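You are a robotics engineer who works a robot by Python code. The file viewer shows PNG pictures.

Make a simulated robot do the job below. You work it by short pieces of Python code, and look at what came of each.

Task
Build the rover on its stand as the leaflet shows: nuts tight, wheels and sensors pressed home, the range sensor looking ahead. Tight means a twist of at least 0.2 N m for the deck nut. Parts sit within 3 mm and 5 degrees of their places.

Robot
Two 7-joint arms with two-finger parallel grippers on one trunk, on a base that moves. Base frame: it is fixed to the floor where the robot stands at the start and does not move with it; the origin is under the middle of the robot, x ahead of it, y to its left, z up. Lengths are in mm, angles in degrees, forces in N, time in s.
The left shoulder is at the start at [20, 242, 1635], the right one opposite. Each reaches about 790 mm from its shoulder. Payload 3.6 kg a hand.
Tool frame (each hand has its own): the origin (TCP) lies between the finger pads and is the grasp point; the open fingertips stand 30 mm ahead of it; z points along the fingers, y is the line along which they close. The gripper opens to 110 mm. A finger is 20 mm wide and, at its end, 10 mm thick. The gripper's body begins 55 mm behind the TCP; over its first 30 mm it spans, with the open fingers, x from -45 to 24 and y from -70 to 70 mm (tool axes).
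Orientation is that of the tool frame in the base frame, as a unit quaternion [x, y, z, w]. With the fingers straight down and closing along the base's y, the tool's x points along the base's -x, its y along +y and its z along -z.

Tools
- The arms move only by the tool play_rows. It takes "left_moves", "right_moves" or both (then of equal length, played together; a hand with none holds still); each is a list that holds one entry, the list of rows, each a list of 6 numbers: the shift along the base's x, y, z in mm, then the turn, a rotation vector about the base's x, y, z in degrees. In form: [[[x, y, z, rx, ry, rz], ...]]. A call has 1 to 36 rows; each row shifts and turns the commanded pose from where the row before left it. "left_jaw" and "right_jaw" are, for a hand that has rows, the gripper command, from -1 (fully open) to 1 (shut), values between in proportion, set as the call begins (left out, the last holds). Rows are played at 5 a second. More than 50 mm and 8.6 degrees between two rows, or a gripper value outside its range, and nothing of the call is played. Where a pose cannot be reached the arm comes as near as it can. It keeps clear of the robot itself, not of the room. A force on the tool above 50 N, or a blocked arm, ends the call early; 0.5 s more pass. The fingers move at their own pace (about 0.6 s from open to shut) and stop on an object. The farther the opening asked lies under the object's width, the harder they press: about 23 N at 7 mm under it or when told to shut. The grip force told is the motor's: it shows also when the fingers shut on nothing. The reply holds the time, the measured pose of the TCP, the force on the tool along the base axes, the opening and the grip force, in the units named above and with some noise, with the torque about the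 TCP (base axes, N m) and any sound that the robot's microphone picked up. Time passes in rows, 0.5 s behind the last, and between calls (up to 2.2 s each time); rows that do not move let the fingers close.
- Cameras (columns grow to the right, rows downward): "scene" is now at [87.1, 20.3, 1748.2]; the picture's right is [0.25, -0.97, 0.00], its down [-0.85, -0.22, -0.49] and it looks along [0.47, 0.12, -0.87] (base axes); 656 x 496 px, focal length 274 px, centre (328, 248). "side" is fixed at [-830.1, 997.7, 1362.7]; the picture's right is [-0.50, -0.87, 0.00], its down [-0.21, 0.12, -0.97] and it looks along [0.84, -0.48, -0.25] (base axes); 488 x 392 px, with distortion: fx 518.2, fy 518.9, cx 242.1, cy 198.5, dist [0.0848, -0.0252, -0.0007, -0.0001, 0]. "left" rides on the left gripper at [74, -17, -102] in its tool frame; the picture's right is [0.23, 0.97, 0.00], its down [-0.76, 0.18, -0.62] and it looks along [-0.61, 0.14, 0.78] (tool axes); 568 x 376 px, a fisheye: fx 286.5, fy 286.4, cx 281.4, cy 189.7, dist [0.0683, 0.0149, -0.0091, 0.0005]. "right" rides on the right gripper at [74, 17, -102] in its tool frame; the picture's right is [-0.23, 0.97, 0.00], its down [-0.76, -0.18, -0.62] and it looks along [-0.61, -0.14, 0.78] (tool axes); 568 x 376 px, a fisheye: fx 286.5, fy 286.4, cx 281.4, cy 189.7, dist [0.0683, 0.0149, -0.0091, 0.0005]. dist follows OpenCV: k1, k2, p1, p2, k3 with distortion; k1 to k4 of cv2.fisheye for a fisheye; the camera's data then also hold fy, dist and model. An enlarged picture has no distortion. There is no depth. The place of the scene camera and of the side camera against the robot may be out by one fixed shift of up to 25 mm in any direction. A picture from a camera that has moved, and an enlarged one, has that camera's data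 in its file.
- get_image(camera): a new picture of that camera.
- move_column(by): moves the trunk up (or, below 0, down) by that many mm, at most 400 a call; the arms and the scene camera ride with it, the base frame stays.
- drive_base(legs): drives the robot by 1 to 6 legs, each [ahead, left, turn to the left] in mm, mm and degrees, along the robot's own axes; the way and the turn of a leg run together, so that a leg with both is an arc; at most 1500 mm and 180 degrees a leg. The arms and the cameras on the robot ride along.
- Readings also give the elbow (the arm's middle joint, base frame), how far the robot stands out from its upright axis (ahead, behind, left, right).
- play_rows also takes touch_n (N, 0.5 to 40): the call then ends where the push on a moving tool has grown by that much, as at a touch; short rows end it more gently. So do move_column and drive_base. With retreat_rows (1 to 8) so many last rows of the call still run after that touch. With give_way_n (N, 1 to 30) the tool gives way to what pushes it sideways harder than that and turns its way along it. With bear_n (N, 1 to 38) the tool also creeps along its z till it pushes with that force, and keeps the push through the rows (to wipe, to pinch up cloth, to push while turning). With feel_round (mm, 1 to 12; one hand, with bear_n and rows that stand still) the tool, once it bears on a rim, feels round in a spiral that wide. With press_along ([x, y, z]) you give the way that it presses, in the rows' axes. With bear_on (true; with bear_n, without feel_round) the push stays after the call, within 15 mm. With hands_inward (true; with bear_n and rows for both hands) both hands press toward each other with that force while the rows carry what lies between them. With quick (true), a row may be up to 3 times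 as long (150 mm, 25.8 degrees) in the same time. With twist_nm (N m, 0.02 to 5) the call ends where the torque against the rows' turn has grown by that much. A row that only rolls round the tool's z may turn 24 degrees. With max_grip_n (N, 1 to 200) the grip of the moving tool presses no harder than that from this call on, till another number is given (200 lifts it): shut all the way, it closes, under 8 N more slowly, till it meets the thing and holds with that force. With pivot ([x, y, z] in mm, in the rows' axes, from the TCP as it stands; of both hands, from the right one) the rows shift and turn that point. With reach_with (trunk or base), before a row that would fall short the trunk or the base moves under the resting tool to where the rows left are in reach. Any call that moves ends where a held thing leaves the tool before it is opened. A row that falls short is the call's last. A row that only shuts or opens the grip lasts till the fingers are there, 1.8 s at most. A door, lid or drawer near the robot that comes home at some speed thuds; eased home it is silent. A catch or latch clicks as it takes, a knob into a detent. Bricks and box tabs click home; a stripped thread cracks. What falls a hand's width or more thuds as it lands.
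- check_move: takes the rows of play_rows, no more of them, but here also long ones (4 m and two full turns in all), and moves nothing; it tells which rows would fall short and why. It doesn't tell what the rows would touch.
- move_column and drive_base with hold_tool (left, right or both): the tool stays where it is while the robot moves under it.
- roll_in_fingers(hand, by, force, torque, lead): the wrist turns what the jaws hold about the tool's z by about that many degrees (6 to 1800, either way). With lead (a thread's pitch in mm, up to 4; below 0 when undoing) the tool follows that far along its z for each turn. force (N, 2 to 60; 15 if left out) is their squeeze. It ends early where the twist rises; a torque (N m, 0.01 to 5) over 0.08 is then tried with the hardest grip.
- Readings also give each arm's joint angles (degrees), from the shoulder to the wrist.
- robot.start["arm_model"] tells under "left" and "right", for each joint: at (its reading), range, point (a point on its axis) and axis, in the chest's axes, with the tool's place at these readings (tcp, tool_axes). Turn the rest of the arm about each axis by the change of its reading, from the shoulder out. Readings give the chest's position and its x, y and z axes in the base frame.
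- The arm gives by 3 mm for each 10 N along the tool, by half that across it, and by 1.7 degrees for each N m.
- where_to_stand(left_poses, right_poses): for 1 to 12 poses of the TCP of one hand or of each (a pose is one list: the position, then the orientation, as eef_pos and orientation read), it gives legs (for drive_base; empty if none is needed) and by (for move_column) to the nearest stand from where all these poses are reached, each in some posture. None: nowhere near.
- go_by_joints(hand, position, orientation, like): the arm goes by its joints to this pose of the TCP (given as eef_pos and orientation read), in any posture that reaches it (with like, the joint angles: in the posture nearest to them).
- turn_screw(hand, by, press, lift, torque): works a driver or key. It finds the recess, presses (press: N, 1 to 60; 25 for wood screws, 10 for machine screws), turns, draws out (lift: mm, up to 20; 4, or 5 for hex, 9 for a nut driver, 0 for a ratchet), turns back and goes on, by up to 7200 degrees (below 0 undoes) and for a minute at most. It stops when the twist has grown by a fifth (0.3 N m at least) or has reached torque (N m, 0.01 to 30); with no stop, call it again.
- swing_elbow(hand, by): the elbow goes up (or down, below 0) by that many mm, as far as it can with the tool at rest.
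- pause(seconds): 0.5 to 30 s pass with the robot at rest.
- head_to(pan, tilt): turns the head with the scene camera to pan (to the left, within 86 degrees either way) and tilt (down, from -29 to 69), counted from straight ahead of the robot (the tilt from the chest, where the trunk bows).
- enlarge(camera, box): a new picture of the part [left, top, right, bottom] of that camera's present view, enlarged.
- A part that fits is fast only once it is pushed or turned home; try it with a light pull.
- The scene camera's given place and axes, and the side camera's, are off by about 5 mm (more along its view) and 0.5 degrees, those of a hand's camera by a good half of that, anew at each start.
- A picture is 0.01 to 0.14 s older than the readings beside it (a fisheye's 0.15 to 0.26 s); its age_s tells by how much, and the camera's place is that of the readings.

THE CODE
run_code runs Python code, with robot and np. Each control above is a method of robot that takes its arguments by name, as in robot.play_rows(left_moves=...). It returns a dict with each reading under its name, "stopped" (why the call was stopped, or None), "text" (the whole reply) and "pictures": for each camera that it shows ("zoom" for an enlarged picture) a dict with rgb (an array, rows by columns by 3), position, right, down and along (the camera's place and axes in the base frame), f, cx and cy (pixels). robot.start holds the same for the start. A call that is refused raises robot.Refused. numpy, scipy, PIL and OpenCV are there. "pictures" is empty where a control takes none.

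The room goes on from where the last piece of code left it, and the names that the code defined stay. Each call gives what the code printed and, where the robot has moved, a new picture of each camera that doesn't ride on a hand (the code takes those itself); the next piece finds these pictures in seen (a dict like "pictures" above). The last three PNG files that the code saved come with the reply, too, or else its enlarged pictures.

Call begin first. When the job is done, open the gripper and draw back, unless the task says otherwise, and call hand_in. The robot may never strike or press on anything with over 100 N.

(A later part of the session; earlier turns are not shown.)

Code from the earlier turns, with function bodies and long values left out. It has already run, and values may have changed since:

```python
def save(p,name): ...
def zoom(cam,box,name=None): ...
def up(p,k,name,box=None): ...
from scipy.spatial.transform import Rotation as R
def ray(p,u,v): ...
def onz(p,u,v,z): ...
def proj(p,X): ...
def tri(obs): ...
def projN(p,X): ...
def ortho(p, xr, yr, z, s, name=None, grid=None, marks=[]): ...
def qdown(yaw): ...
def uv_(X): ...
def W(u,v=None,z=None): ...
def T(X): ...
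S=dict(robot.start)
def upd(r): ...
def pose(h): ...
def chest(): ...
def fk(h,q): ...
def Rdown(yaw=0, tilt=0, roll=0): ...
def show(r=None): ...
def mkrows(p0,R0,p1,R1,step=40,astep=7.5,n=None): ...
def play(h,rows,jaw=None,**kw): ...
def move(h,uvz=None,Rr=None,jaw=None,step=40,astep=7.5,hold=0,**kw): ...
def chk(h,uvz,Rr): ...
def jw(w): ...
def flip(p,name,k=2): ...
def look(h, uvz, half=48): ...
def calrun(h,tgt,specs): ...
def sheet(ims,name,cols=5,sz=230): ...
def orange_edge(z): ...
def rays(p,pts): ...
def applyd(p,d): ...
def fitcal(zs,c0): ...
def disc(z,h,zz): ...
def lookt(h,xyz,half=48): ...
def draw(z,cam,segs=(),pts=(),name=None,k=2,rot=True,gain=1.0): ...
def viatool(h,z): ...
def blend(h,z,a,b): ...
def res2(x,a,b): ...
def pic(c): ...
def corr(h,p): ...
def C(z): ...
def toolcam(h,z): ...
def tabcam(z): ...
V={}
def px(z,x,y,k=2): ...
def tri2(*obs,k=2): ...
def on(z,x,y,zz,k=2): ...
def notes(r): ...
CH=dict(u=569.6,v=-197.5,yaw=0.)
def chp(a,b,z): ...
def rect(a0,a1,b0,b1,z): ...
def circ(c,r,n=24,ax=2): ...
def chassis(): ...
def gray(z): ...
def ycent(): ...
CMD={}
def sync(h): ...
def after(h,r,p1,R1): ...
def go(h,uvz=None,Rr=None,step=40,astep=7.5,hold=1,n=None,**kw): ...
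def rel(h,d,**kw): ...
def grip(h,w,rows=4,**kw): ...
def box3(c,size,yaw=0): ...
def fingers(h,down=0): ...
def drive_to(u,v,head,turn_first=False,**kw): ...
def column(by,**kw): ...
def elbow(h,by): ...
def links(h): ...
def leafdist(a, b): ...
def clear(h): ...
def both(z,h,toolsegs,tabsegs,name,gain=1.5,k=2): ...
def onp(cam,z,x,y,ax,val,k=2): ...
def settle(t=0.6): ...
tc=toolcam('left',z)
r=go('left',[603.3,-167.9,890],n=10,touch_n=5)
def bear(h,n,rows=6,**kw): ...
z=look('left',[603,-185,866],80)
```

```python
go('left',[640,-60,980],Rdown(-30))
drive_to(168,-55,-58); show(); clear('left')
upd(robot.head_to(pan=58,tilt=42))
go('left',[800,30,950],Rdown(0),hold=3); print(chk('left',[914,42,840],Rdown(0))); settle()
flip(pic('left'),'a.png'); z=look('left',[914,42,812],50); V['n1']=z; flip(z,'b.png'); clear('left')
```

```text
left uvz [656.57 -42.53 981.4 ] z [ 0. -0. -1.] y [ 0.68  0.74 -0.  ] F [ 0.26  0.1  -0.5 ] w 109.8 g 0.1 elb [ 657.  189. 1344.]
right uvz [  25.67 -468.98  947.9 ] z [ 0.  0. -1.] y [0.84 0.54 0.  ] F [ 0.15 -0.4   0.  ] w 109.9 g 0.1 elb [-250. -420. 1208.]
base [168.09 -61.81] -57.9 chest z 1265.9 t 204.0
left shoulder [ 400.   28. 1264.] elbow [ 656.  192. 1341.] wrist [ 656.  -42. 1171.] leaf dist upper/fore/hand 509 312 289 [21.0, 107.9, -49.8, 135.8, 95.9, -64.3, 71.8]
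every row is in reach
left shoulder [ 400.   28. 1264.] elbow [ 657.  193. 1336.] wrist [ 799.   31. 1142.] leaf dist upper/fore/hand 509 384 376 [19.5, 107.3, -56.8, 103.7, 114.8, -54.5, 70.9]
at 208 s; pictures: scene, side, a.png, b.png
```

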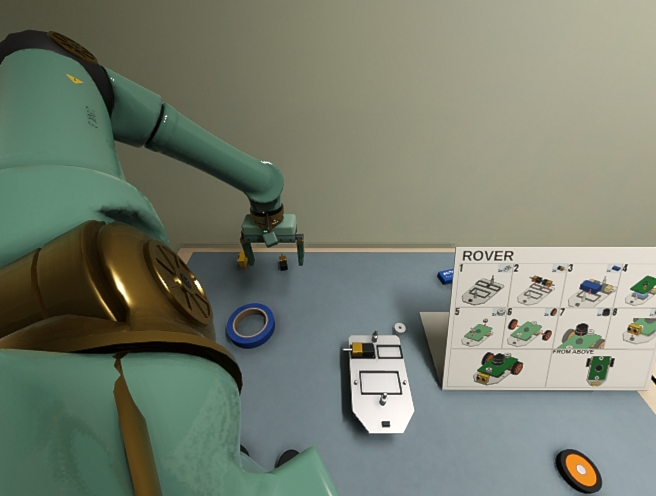

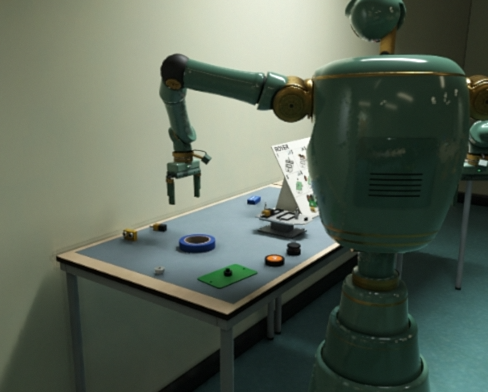

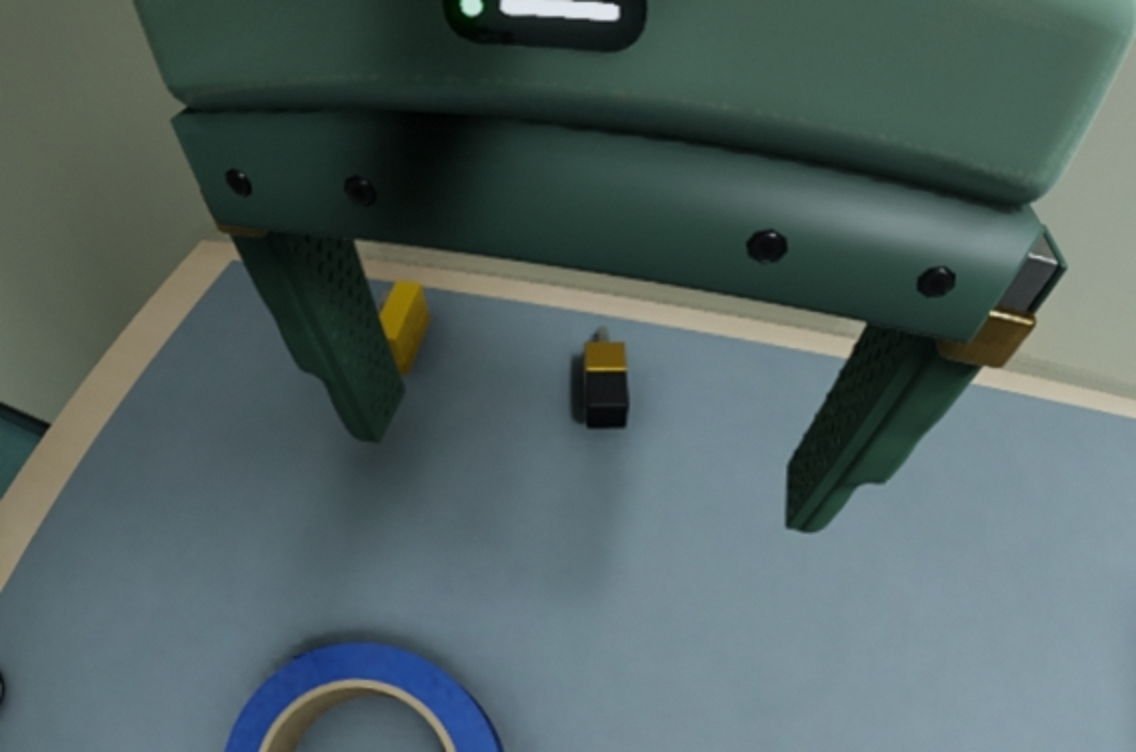

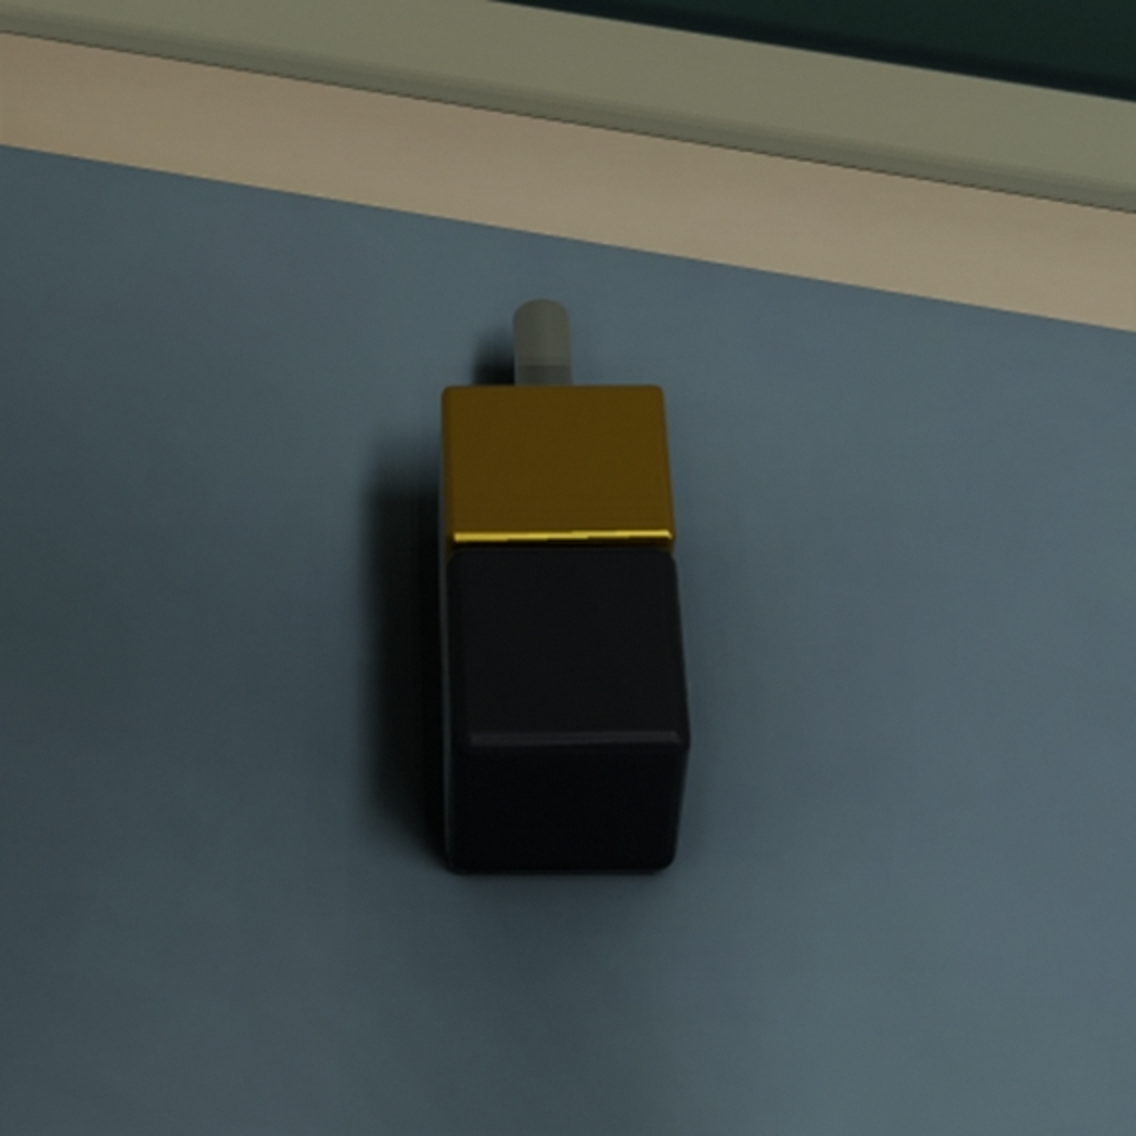

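```python
def rectfit(P):
    # P: far-left, far-right, near-right, near-left (as seen); centre and yaw of the far direction
    P=np.array(P); c=P.mean(0); d=(P[0]+P[1]-P[2]-P[3])/2; e=(P[0]+P[3]-P[1]-P[2])/2
    y1=np.degrees(np.arctan2(d[1],d[0])); y2=np.degrees(np.arctan2(-e[0],e[1])); L,Wd=np.linalg.norm(d),np.linalg.norm(e)
    y2=y1+((y2-y1+180)%360-180); y=(y1*L*L+y2*Wd*Wd)/(L*L+Wd*Wd)
    print('centre',c,'size',round(L,1),round(Wd,1),'yaw',round(y1,1),round(y2,1)); return c,y
z=V['n1']; c,y=rectfit([on(z,443,385,822),on(z,663,385,822),on(z,690,742,822),on(z,455,746,822)])
print('table far edge',on(z,500,108,800),on(z,1100,206,800))
go('left',[c[0],c[1],872],Rdown(y),jaw=jw(46),hold=3); settle(); clear('left')
z=look('left',[c[0],c[1],815],55); V['n2']=z; draw(z,tabcam(z),box3([c[0],c[1],811],[42,22,22],y)+fingers('left',20),name='a.png',gain=1.6);
```

```text
centre [907.86  41.13 822.  ] size 42.7 21.2 yaw 13.4 13.7
table far edge [988.28  63.02 800.  ] [988.08  -5.65 800.  ]
left shoulder [ 400.   28. 1264.] elbow [ 680.  154. 1201.] wrist [ 906.   40. 1061.] leaf dist upper/fore/hand 483 425 425 [23.8, 80.3, -47.9, 61.6, 115.2, -71.1, 66.5]
at 210 s; pictures: scene, side, a.png
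```

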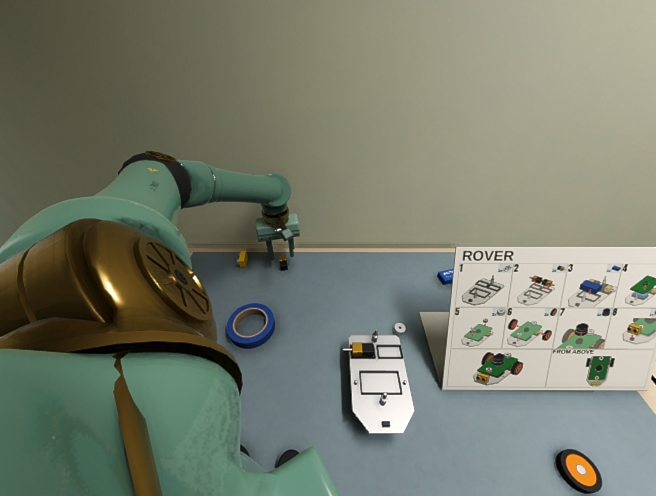

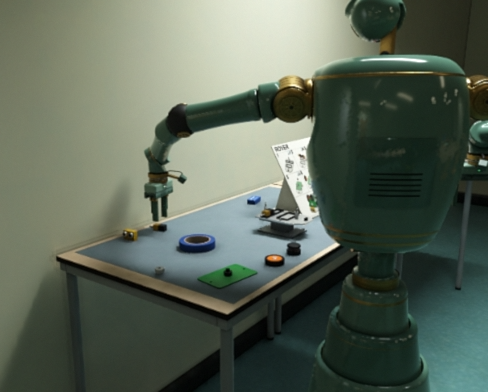

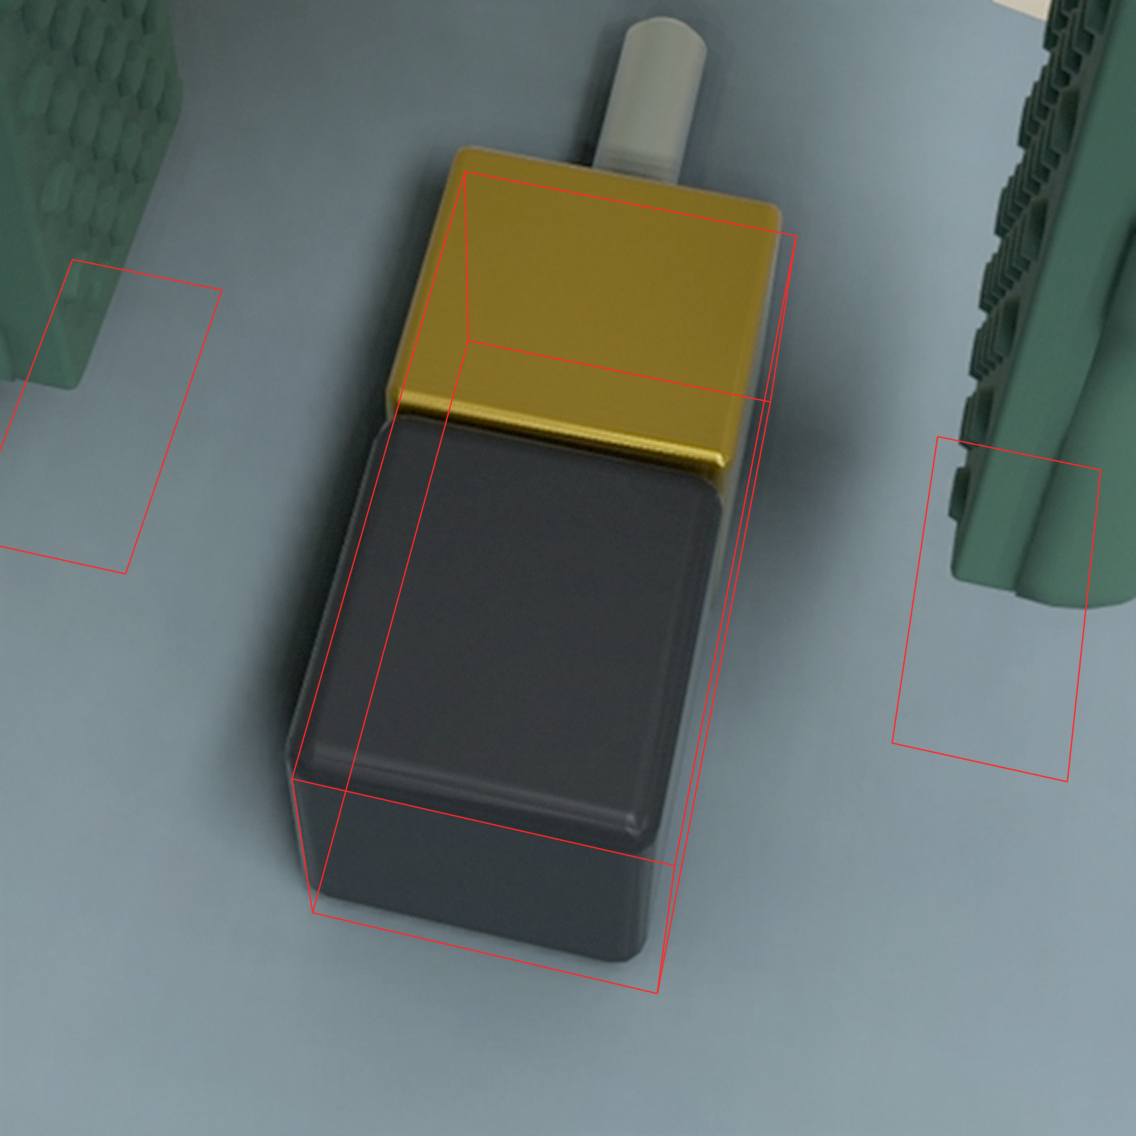

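```python
c2=c+R.from_euler('z',y,degrees=True).apply([1.5,.7,0])
go('left',[c2[0],c2[1],841],step=12,touch_n=5)
grip('left',None,rows=7,max_grip_n=15); print(T(pose('left')[0]))
rel('left',[0,0,25],step=12); go('left',[850,30,950]); settle(); show()
z=lookt('left',[0,0,28],70); V['h2']=z; draw(z,toolcam('left',z),box3([0,0,30],[43,22,22]),name='a.png',gain=1.6);
```

```text
left width 21.7 grip 13.2 F [ 0.26  0.1  -0.5 ]
[909.44  41.59 842.3 ]
left uvz [850.94  32.39 950.2 ] z [-0.  0. -1.] y [-0.23  0.97  0.  ] F [-0.03  0.67 -0.9 ] w 21.7 g 12.9 elb [ 670.  189. 1302.]
right uvz [  25.86 -469.29  947.9 ] z [ 0.  0. -1.] y [0.84 0.54 0.  ] F [-0.18 -0.9  -0.1 ] w 109.9 g 0.0 elb [-249. -417. 1209.]
base [168.09 -61.81] -57.8 chest z 1269.5 t 217.6
at 218 s; pictures: scene, side, a.png
```

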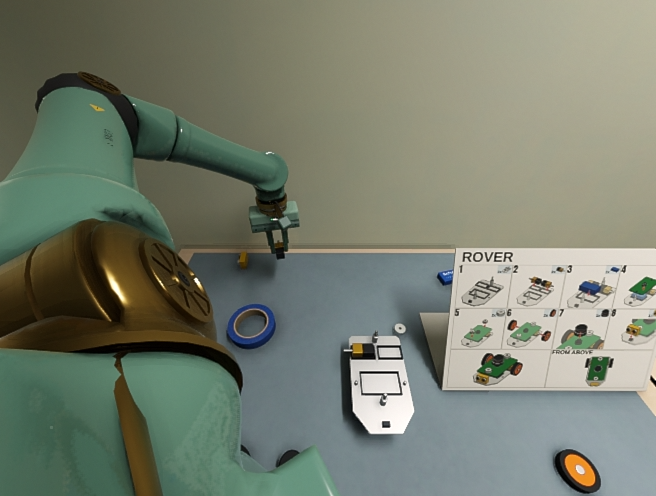

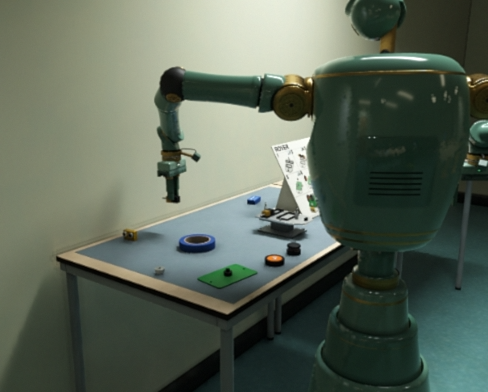

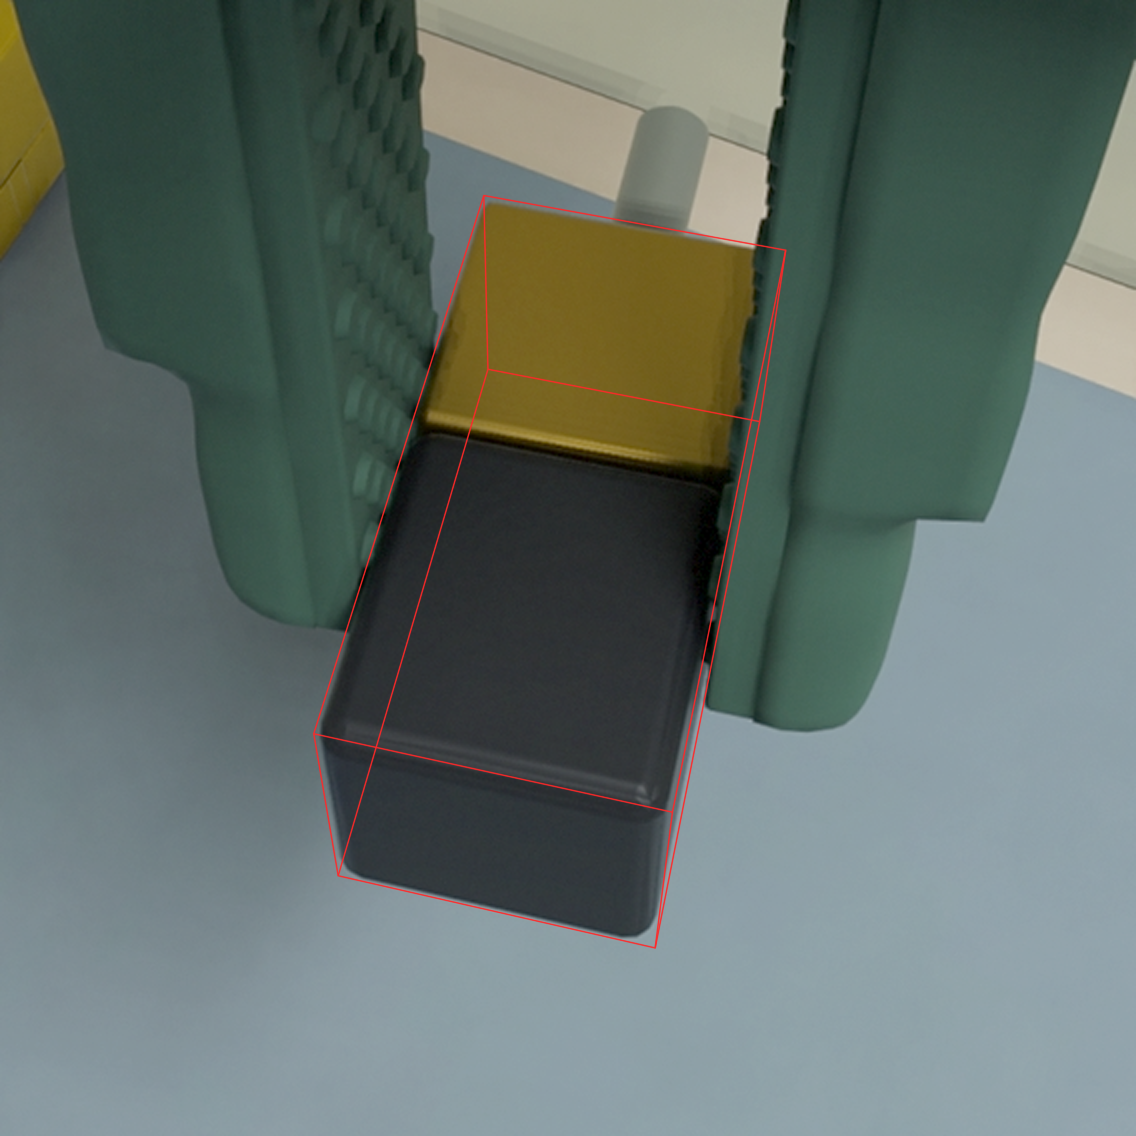

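```python
go('left',[700,-100,965],Rdown(-50)); go('left',[603.5,-225.6,960],Rdown(-90),hold=3); clear('left')
go('left',[603.5,-225.6,915],step=15,hold=2); settle()
z=look('left',[595,-215,866],90); both(z,'left',box3([0.2,0,30.5],[43,22,22]),chassis(),'a.png',gain=1.7); print(z['t'],T(CMD['left'][0])); show()
```

```text
left off by 4.3 mm 0.5 deg [ 697.01 -102.89  963.8 ]
left off by 5.3 mm 0.5 deg [ 602.76 -220.42  959.2 ]
left shoulder [ 400.   28. 1268.] elbow [ 679.   57. 1128.] wrist [ 603. -222. 1149.] leaf dist upper/fore/hand 395 169 116 [40.5, 57.5, -49.1, 121.9, 103.9, -119.1, 60.4]
[ 606.08 -226.96  916.17] [ 604.34 -226.09  915.33]
left uvz [ 606.38 -227.29  916.3 ] z [ 0.  0. -1.] y [ 1.   -0.01  0.  ] F [-0.59 -0.83 -0.2 ] w 21.7 g 13.9 elb [ 667.   57. 1105.]
right uvz [  25.82 -469.38  947.8 ] z [ 0.  0. -1.] y [0.84 0.54 0.  ] F [-0.62 -0.16  1.5 ] w 109.9 g 0.0 elb [-249. -417. 1209.]
base [168.09 -61.81] -57.8 chest z 1269.5 t 224.6
at 225 s; pictures: scene, side, a.png
```

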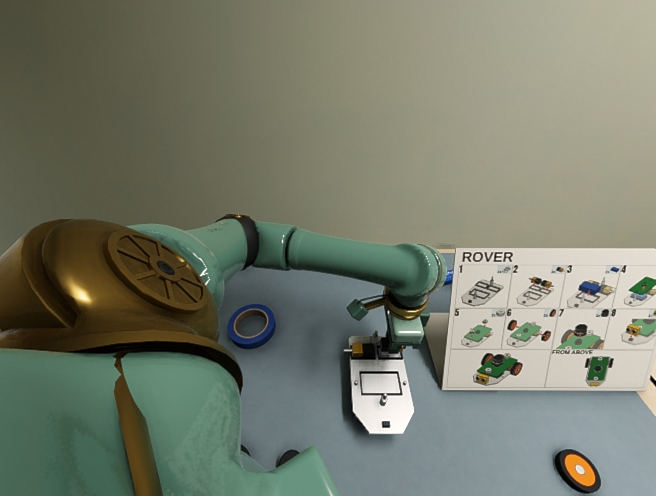

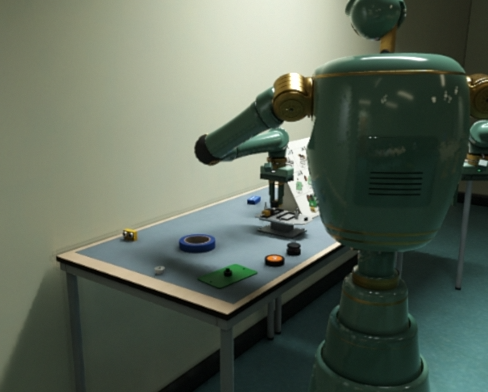

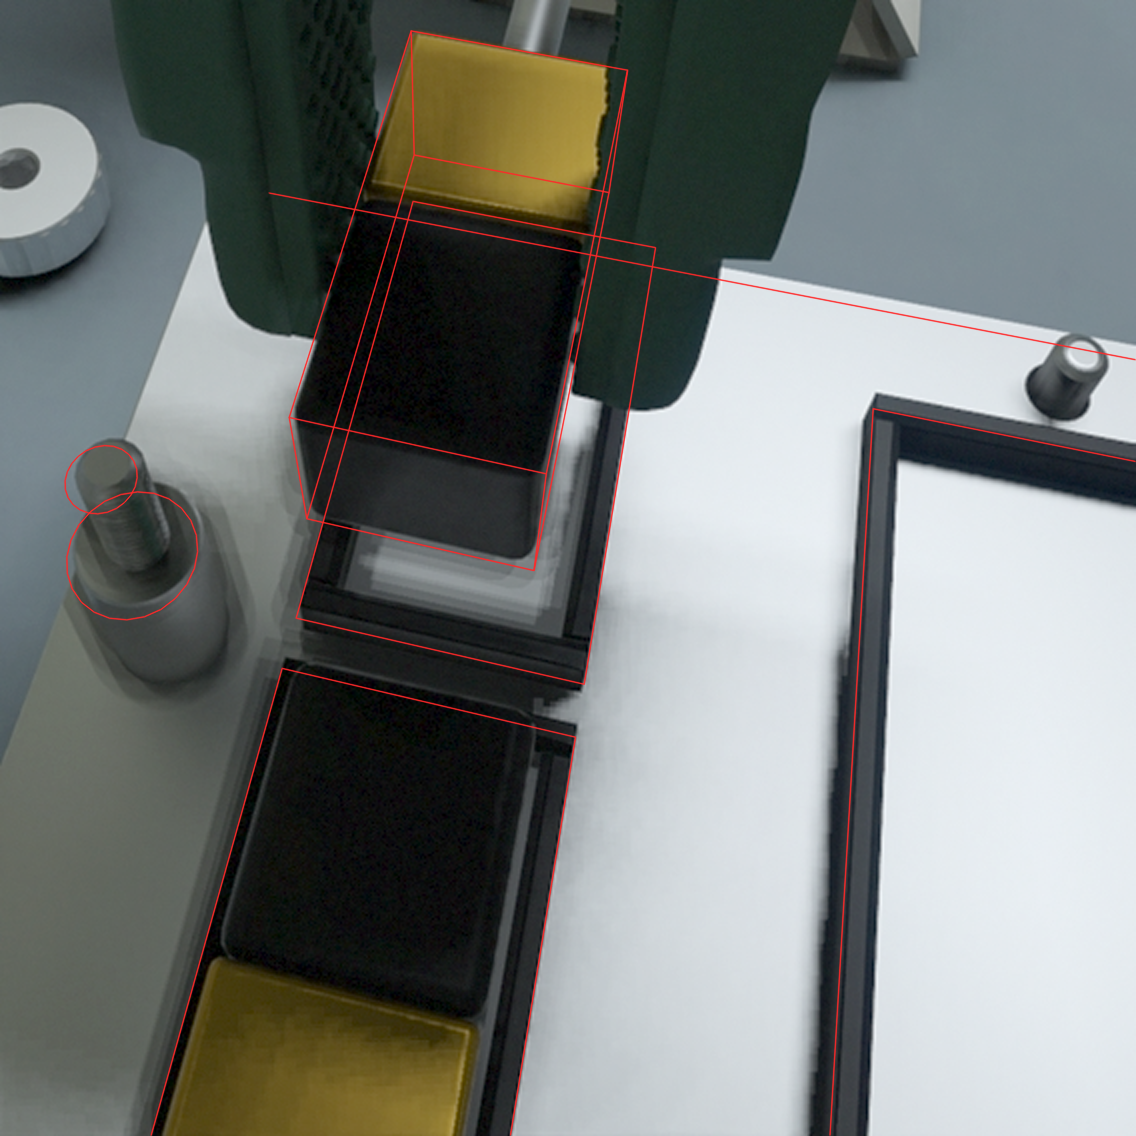

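```python
def after(h,r,p1,R1):
    p,Rq=pose(h); e=np.linalg.norm(p-p1)
    if not r['stopped'] and e>2.2:
        settle(0.6); p,Rq=pose(h); e=np.linalg.norm(p-p1)
    rv=(Rq*R1.inv()).as_rotvec(); F=np.linalg.norm(S[h+'_contact_force'])
    if r['stopped'] or e>4.5 or np.linalg.norm(rv)>0.03:
        if not r['stopped']: print(f'{h} off by {e:.1f} mm {np.linalg.norm(rv)*57.3:.1f} deg',T(p)); notes(r)
        sync(h)
    elif F<2.5: g=.3 if e<2.2 else .6; CMD[h]=(p1+g*(p-p1),R.from_rotvec(.3*rv)*R1)
    else: CMD[h]=(p1,R1)
def notes(r):
    keys=('t:','left_','right_','trunk travel','robot x','stands out','chest ','head pan','stopped in row')
    for l in r['text'].split('\n'):
        if not l.startswith(keys) and 'joints allow a turn' not in l: print('  >',l)
CMD['left']=(W(605.7,-226.8,916),CMD['left'][1])
go('left',[603.3,-226.3,907],Rdown(-90),hold=3); settle(); print(T(pose('left')[0]),T(CMD['left'][0]))
r=go('left',[603.3,-226.3,890],n=12,touch_n=5); notes(r); settle(); show()
z=look('left',[603,-215,866],80); both(z,'left',box3([0.2,0,30.5],[43,22,22]),chassis(),'a.png',gain=1.8);
```

```text
[ 604.34 -226.71  907.4 ] [ 603.64 -226.43  907.12]
STOPPED: stopped in row 6 (left hand): the force on the tool changed by as much as was asked; the commanded pose now lies on the row's line, as far along as the tool got
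left uvz [ 603.56 -228.22  902.4 ] z [ 0.  0. -1.] y [1. 0. 0.] F [0.72 1.87 0.7 ] w 21.7 g 13.6 elb [ 665.   55. 1097.]
right uvz [  26.72 -468.58  947.  ] z [ 0.  0. -1.] y [0.84 0.54 0.  ] F [-0.02  0.45  0.1 ] w 109.9 g 0.0 elb [-251. -420. 1206.]
base [168.09 -61.81] -57.8 chest z 1266.4 t 228.4
at 228 s; pictures: scene, side, a.png
```

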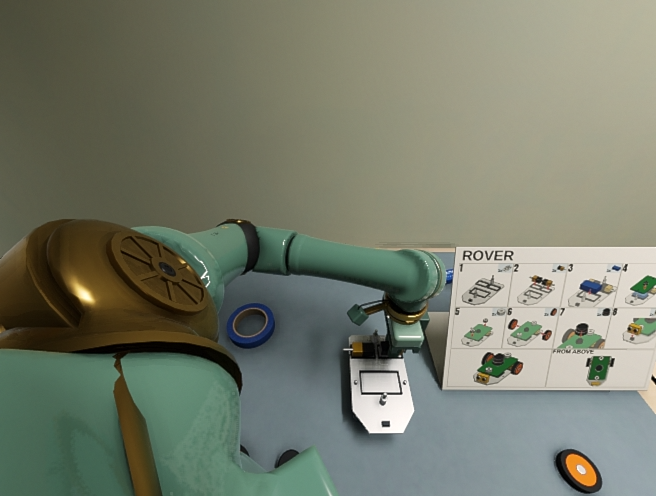

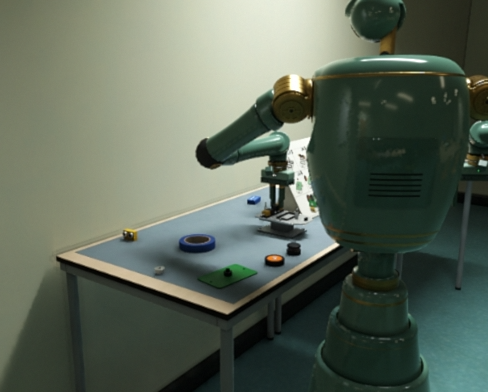

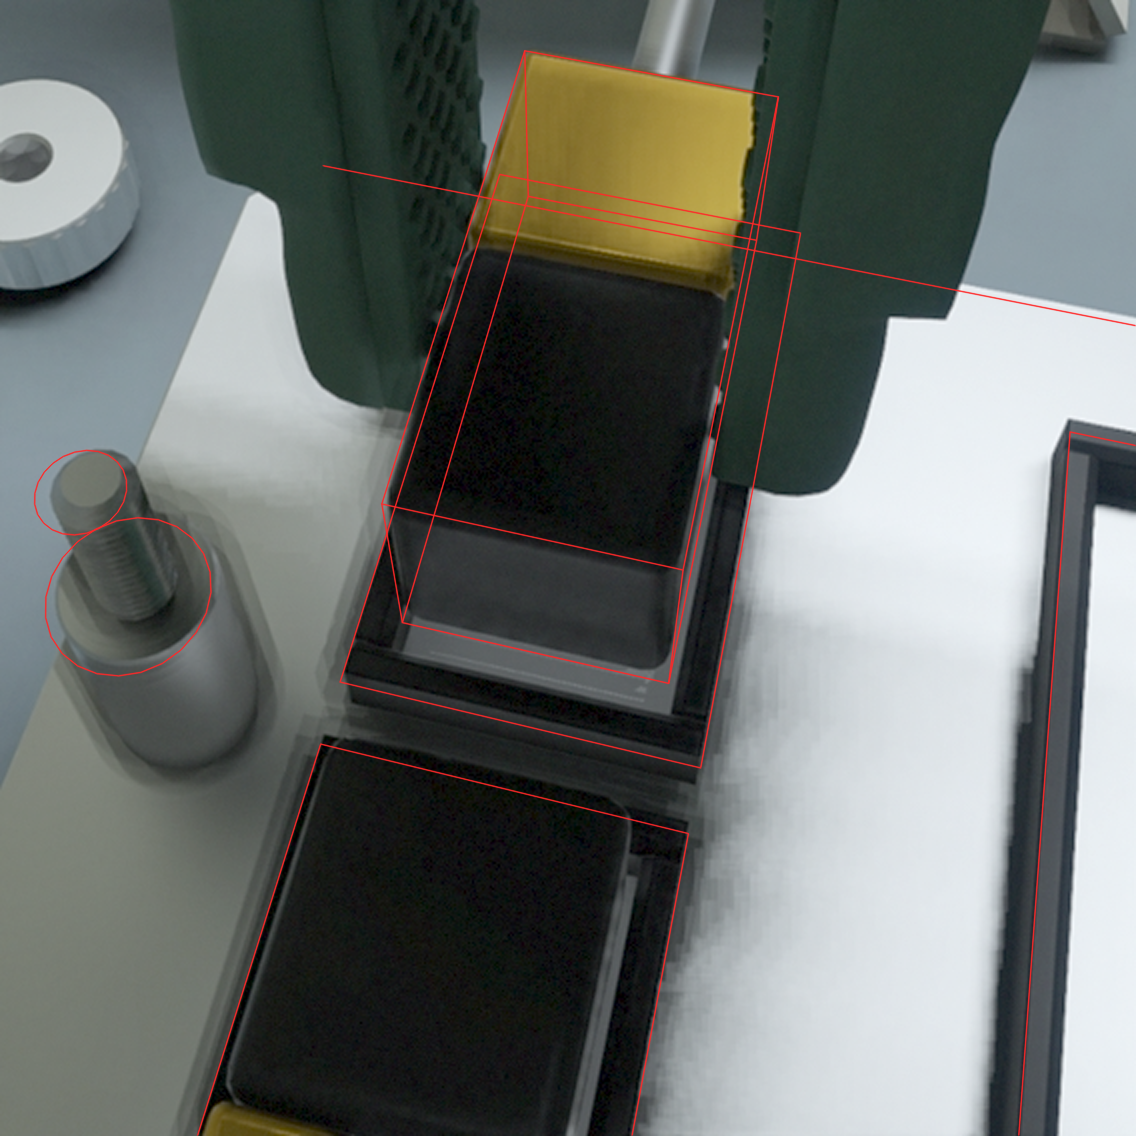

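```python
rel('left',[0,1.9,2],hold=2); settle(); print(T(pose('left')[0]))
r=rel('left',[0,0,-14],n=10,touch_n=5); notes(r); settle(); show()
z=look('left',[603,-215,866],80); both(z,'left',box3([0.2,0,30.5],[43,22,22]),chassis(),'a.png',gain=1.8);
```

```text
[ 604.35 -225.94  905.6 ]
STOPPED: stopped in row 9 (left hand): the force on the tool changed by as much as was asked; the commanded pose now lies on the row's line, as far along as the tool got
left uvz [ 602.89 -227.26  896.6 ] z [ 0.  0. -1.] y [1. 0. 0.] F [0.11 0.5  1.3 ] w 21.7 g 13.3 elb [ 664.   56. 1094.]
right uvz [  26.64 -468.76  947.  ] z [ 0.  0. -1.] y [0.84 0.54 0.  ] F [-0.18  1.07  0.2 ] w 109.9 g 0.0 elb [-251. -420. 1206.]
base [168.09 -61.81] -57.8 chest z 1266.4 t 232.6
at 233 s; pictures: scene, side, a.png
```

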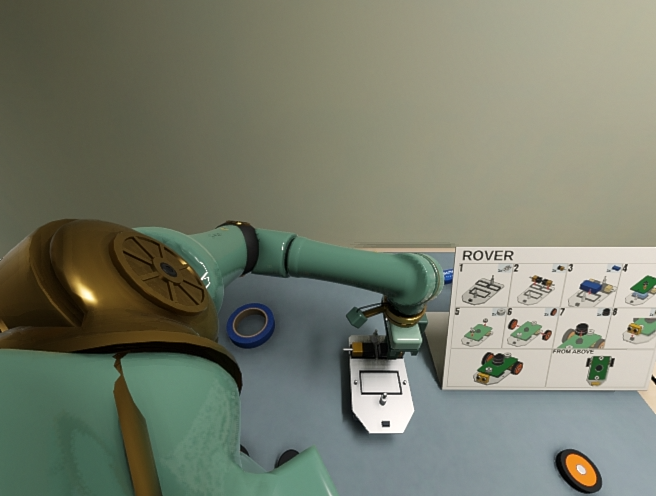

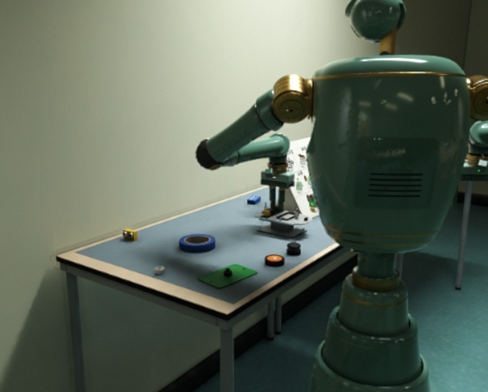

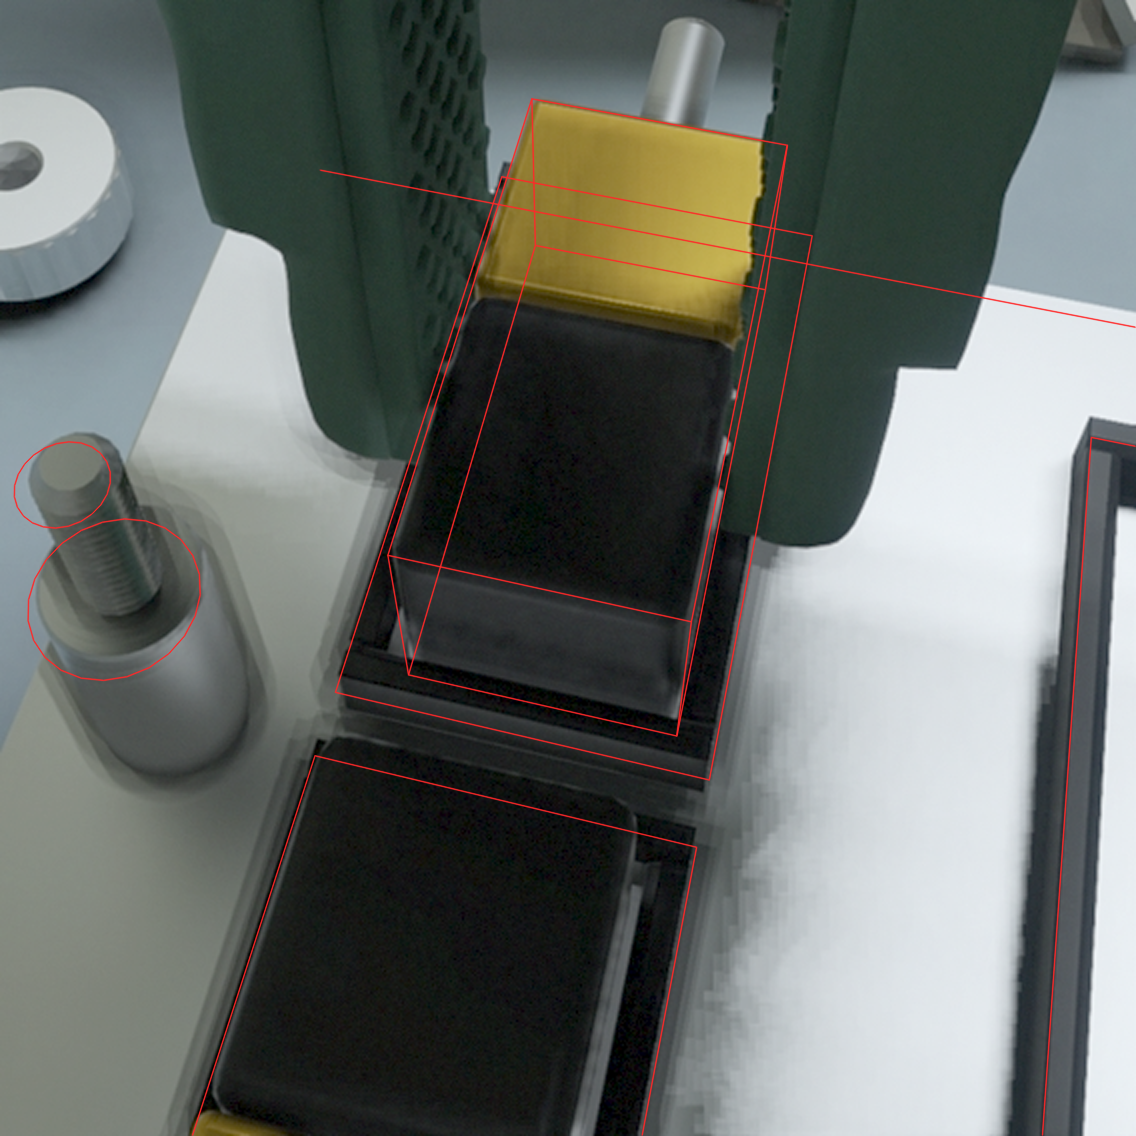

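```python
bear('left',5,5); grip('left',34); rel('left',[0,0,12],step=5); go('left',[603,-215,950]); go('left',[598,-190,955],jaw=-1); settle()
z=look('left',[603,-198,866],80); draw(z,tabcam(z),chassis()+box3(chp(33.65,27.75,866),[22,43,22])+box3(chp(33.65,-27.75,866),[22,43,22]),name='a.png',gain=1.6)
go('left',[800,-230,960],Rdown(-90,15),hold=3); settle(); clear('left')
V['b0']=pic('left'); flip(V['b0'],'b.png')
z=look('left',[880,-480,815],55); V['b1']=z; flip(z,'c.png')
```

```text
bear [ 602.89 -227.26  896.6 ] F [-0.15  1.38  3.6 ] M [ 0.06 -0.04  0.01] w 21.7
left width 34.0 grip 0.1 F [-0.01  0.22 -0.6 ]
left shoulder [ 401.   27. 1265.] elbow [ 683.   84. 1142.] wrist [ 799. -181. 1146.] leaf dist upper/fore/hand 422 197 159 [35.8, 62.2, -30.7, 90.2, 99.3, -94.6, 9.5]
at 242 s; pictures: scene, side, a.png, b.png, c.png
```

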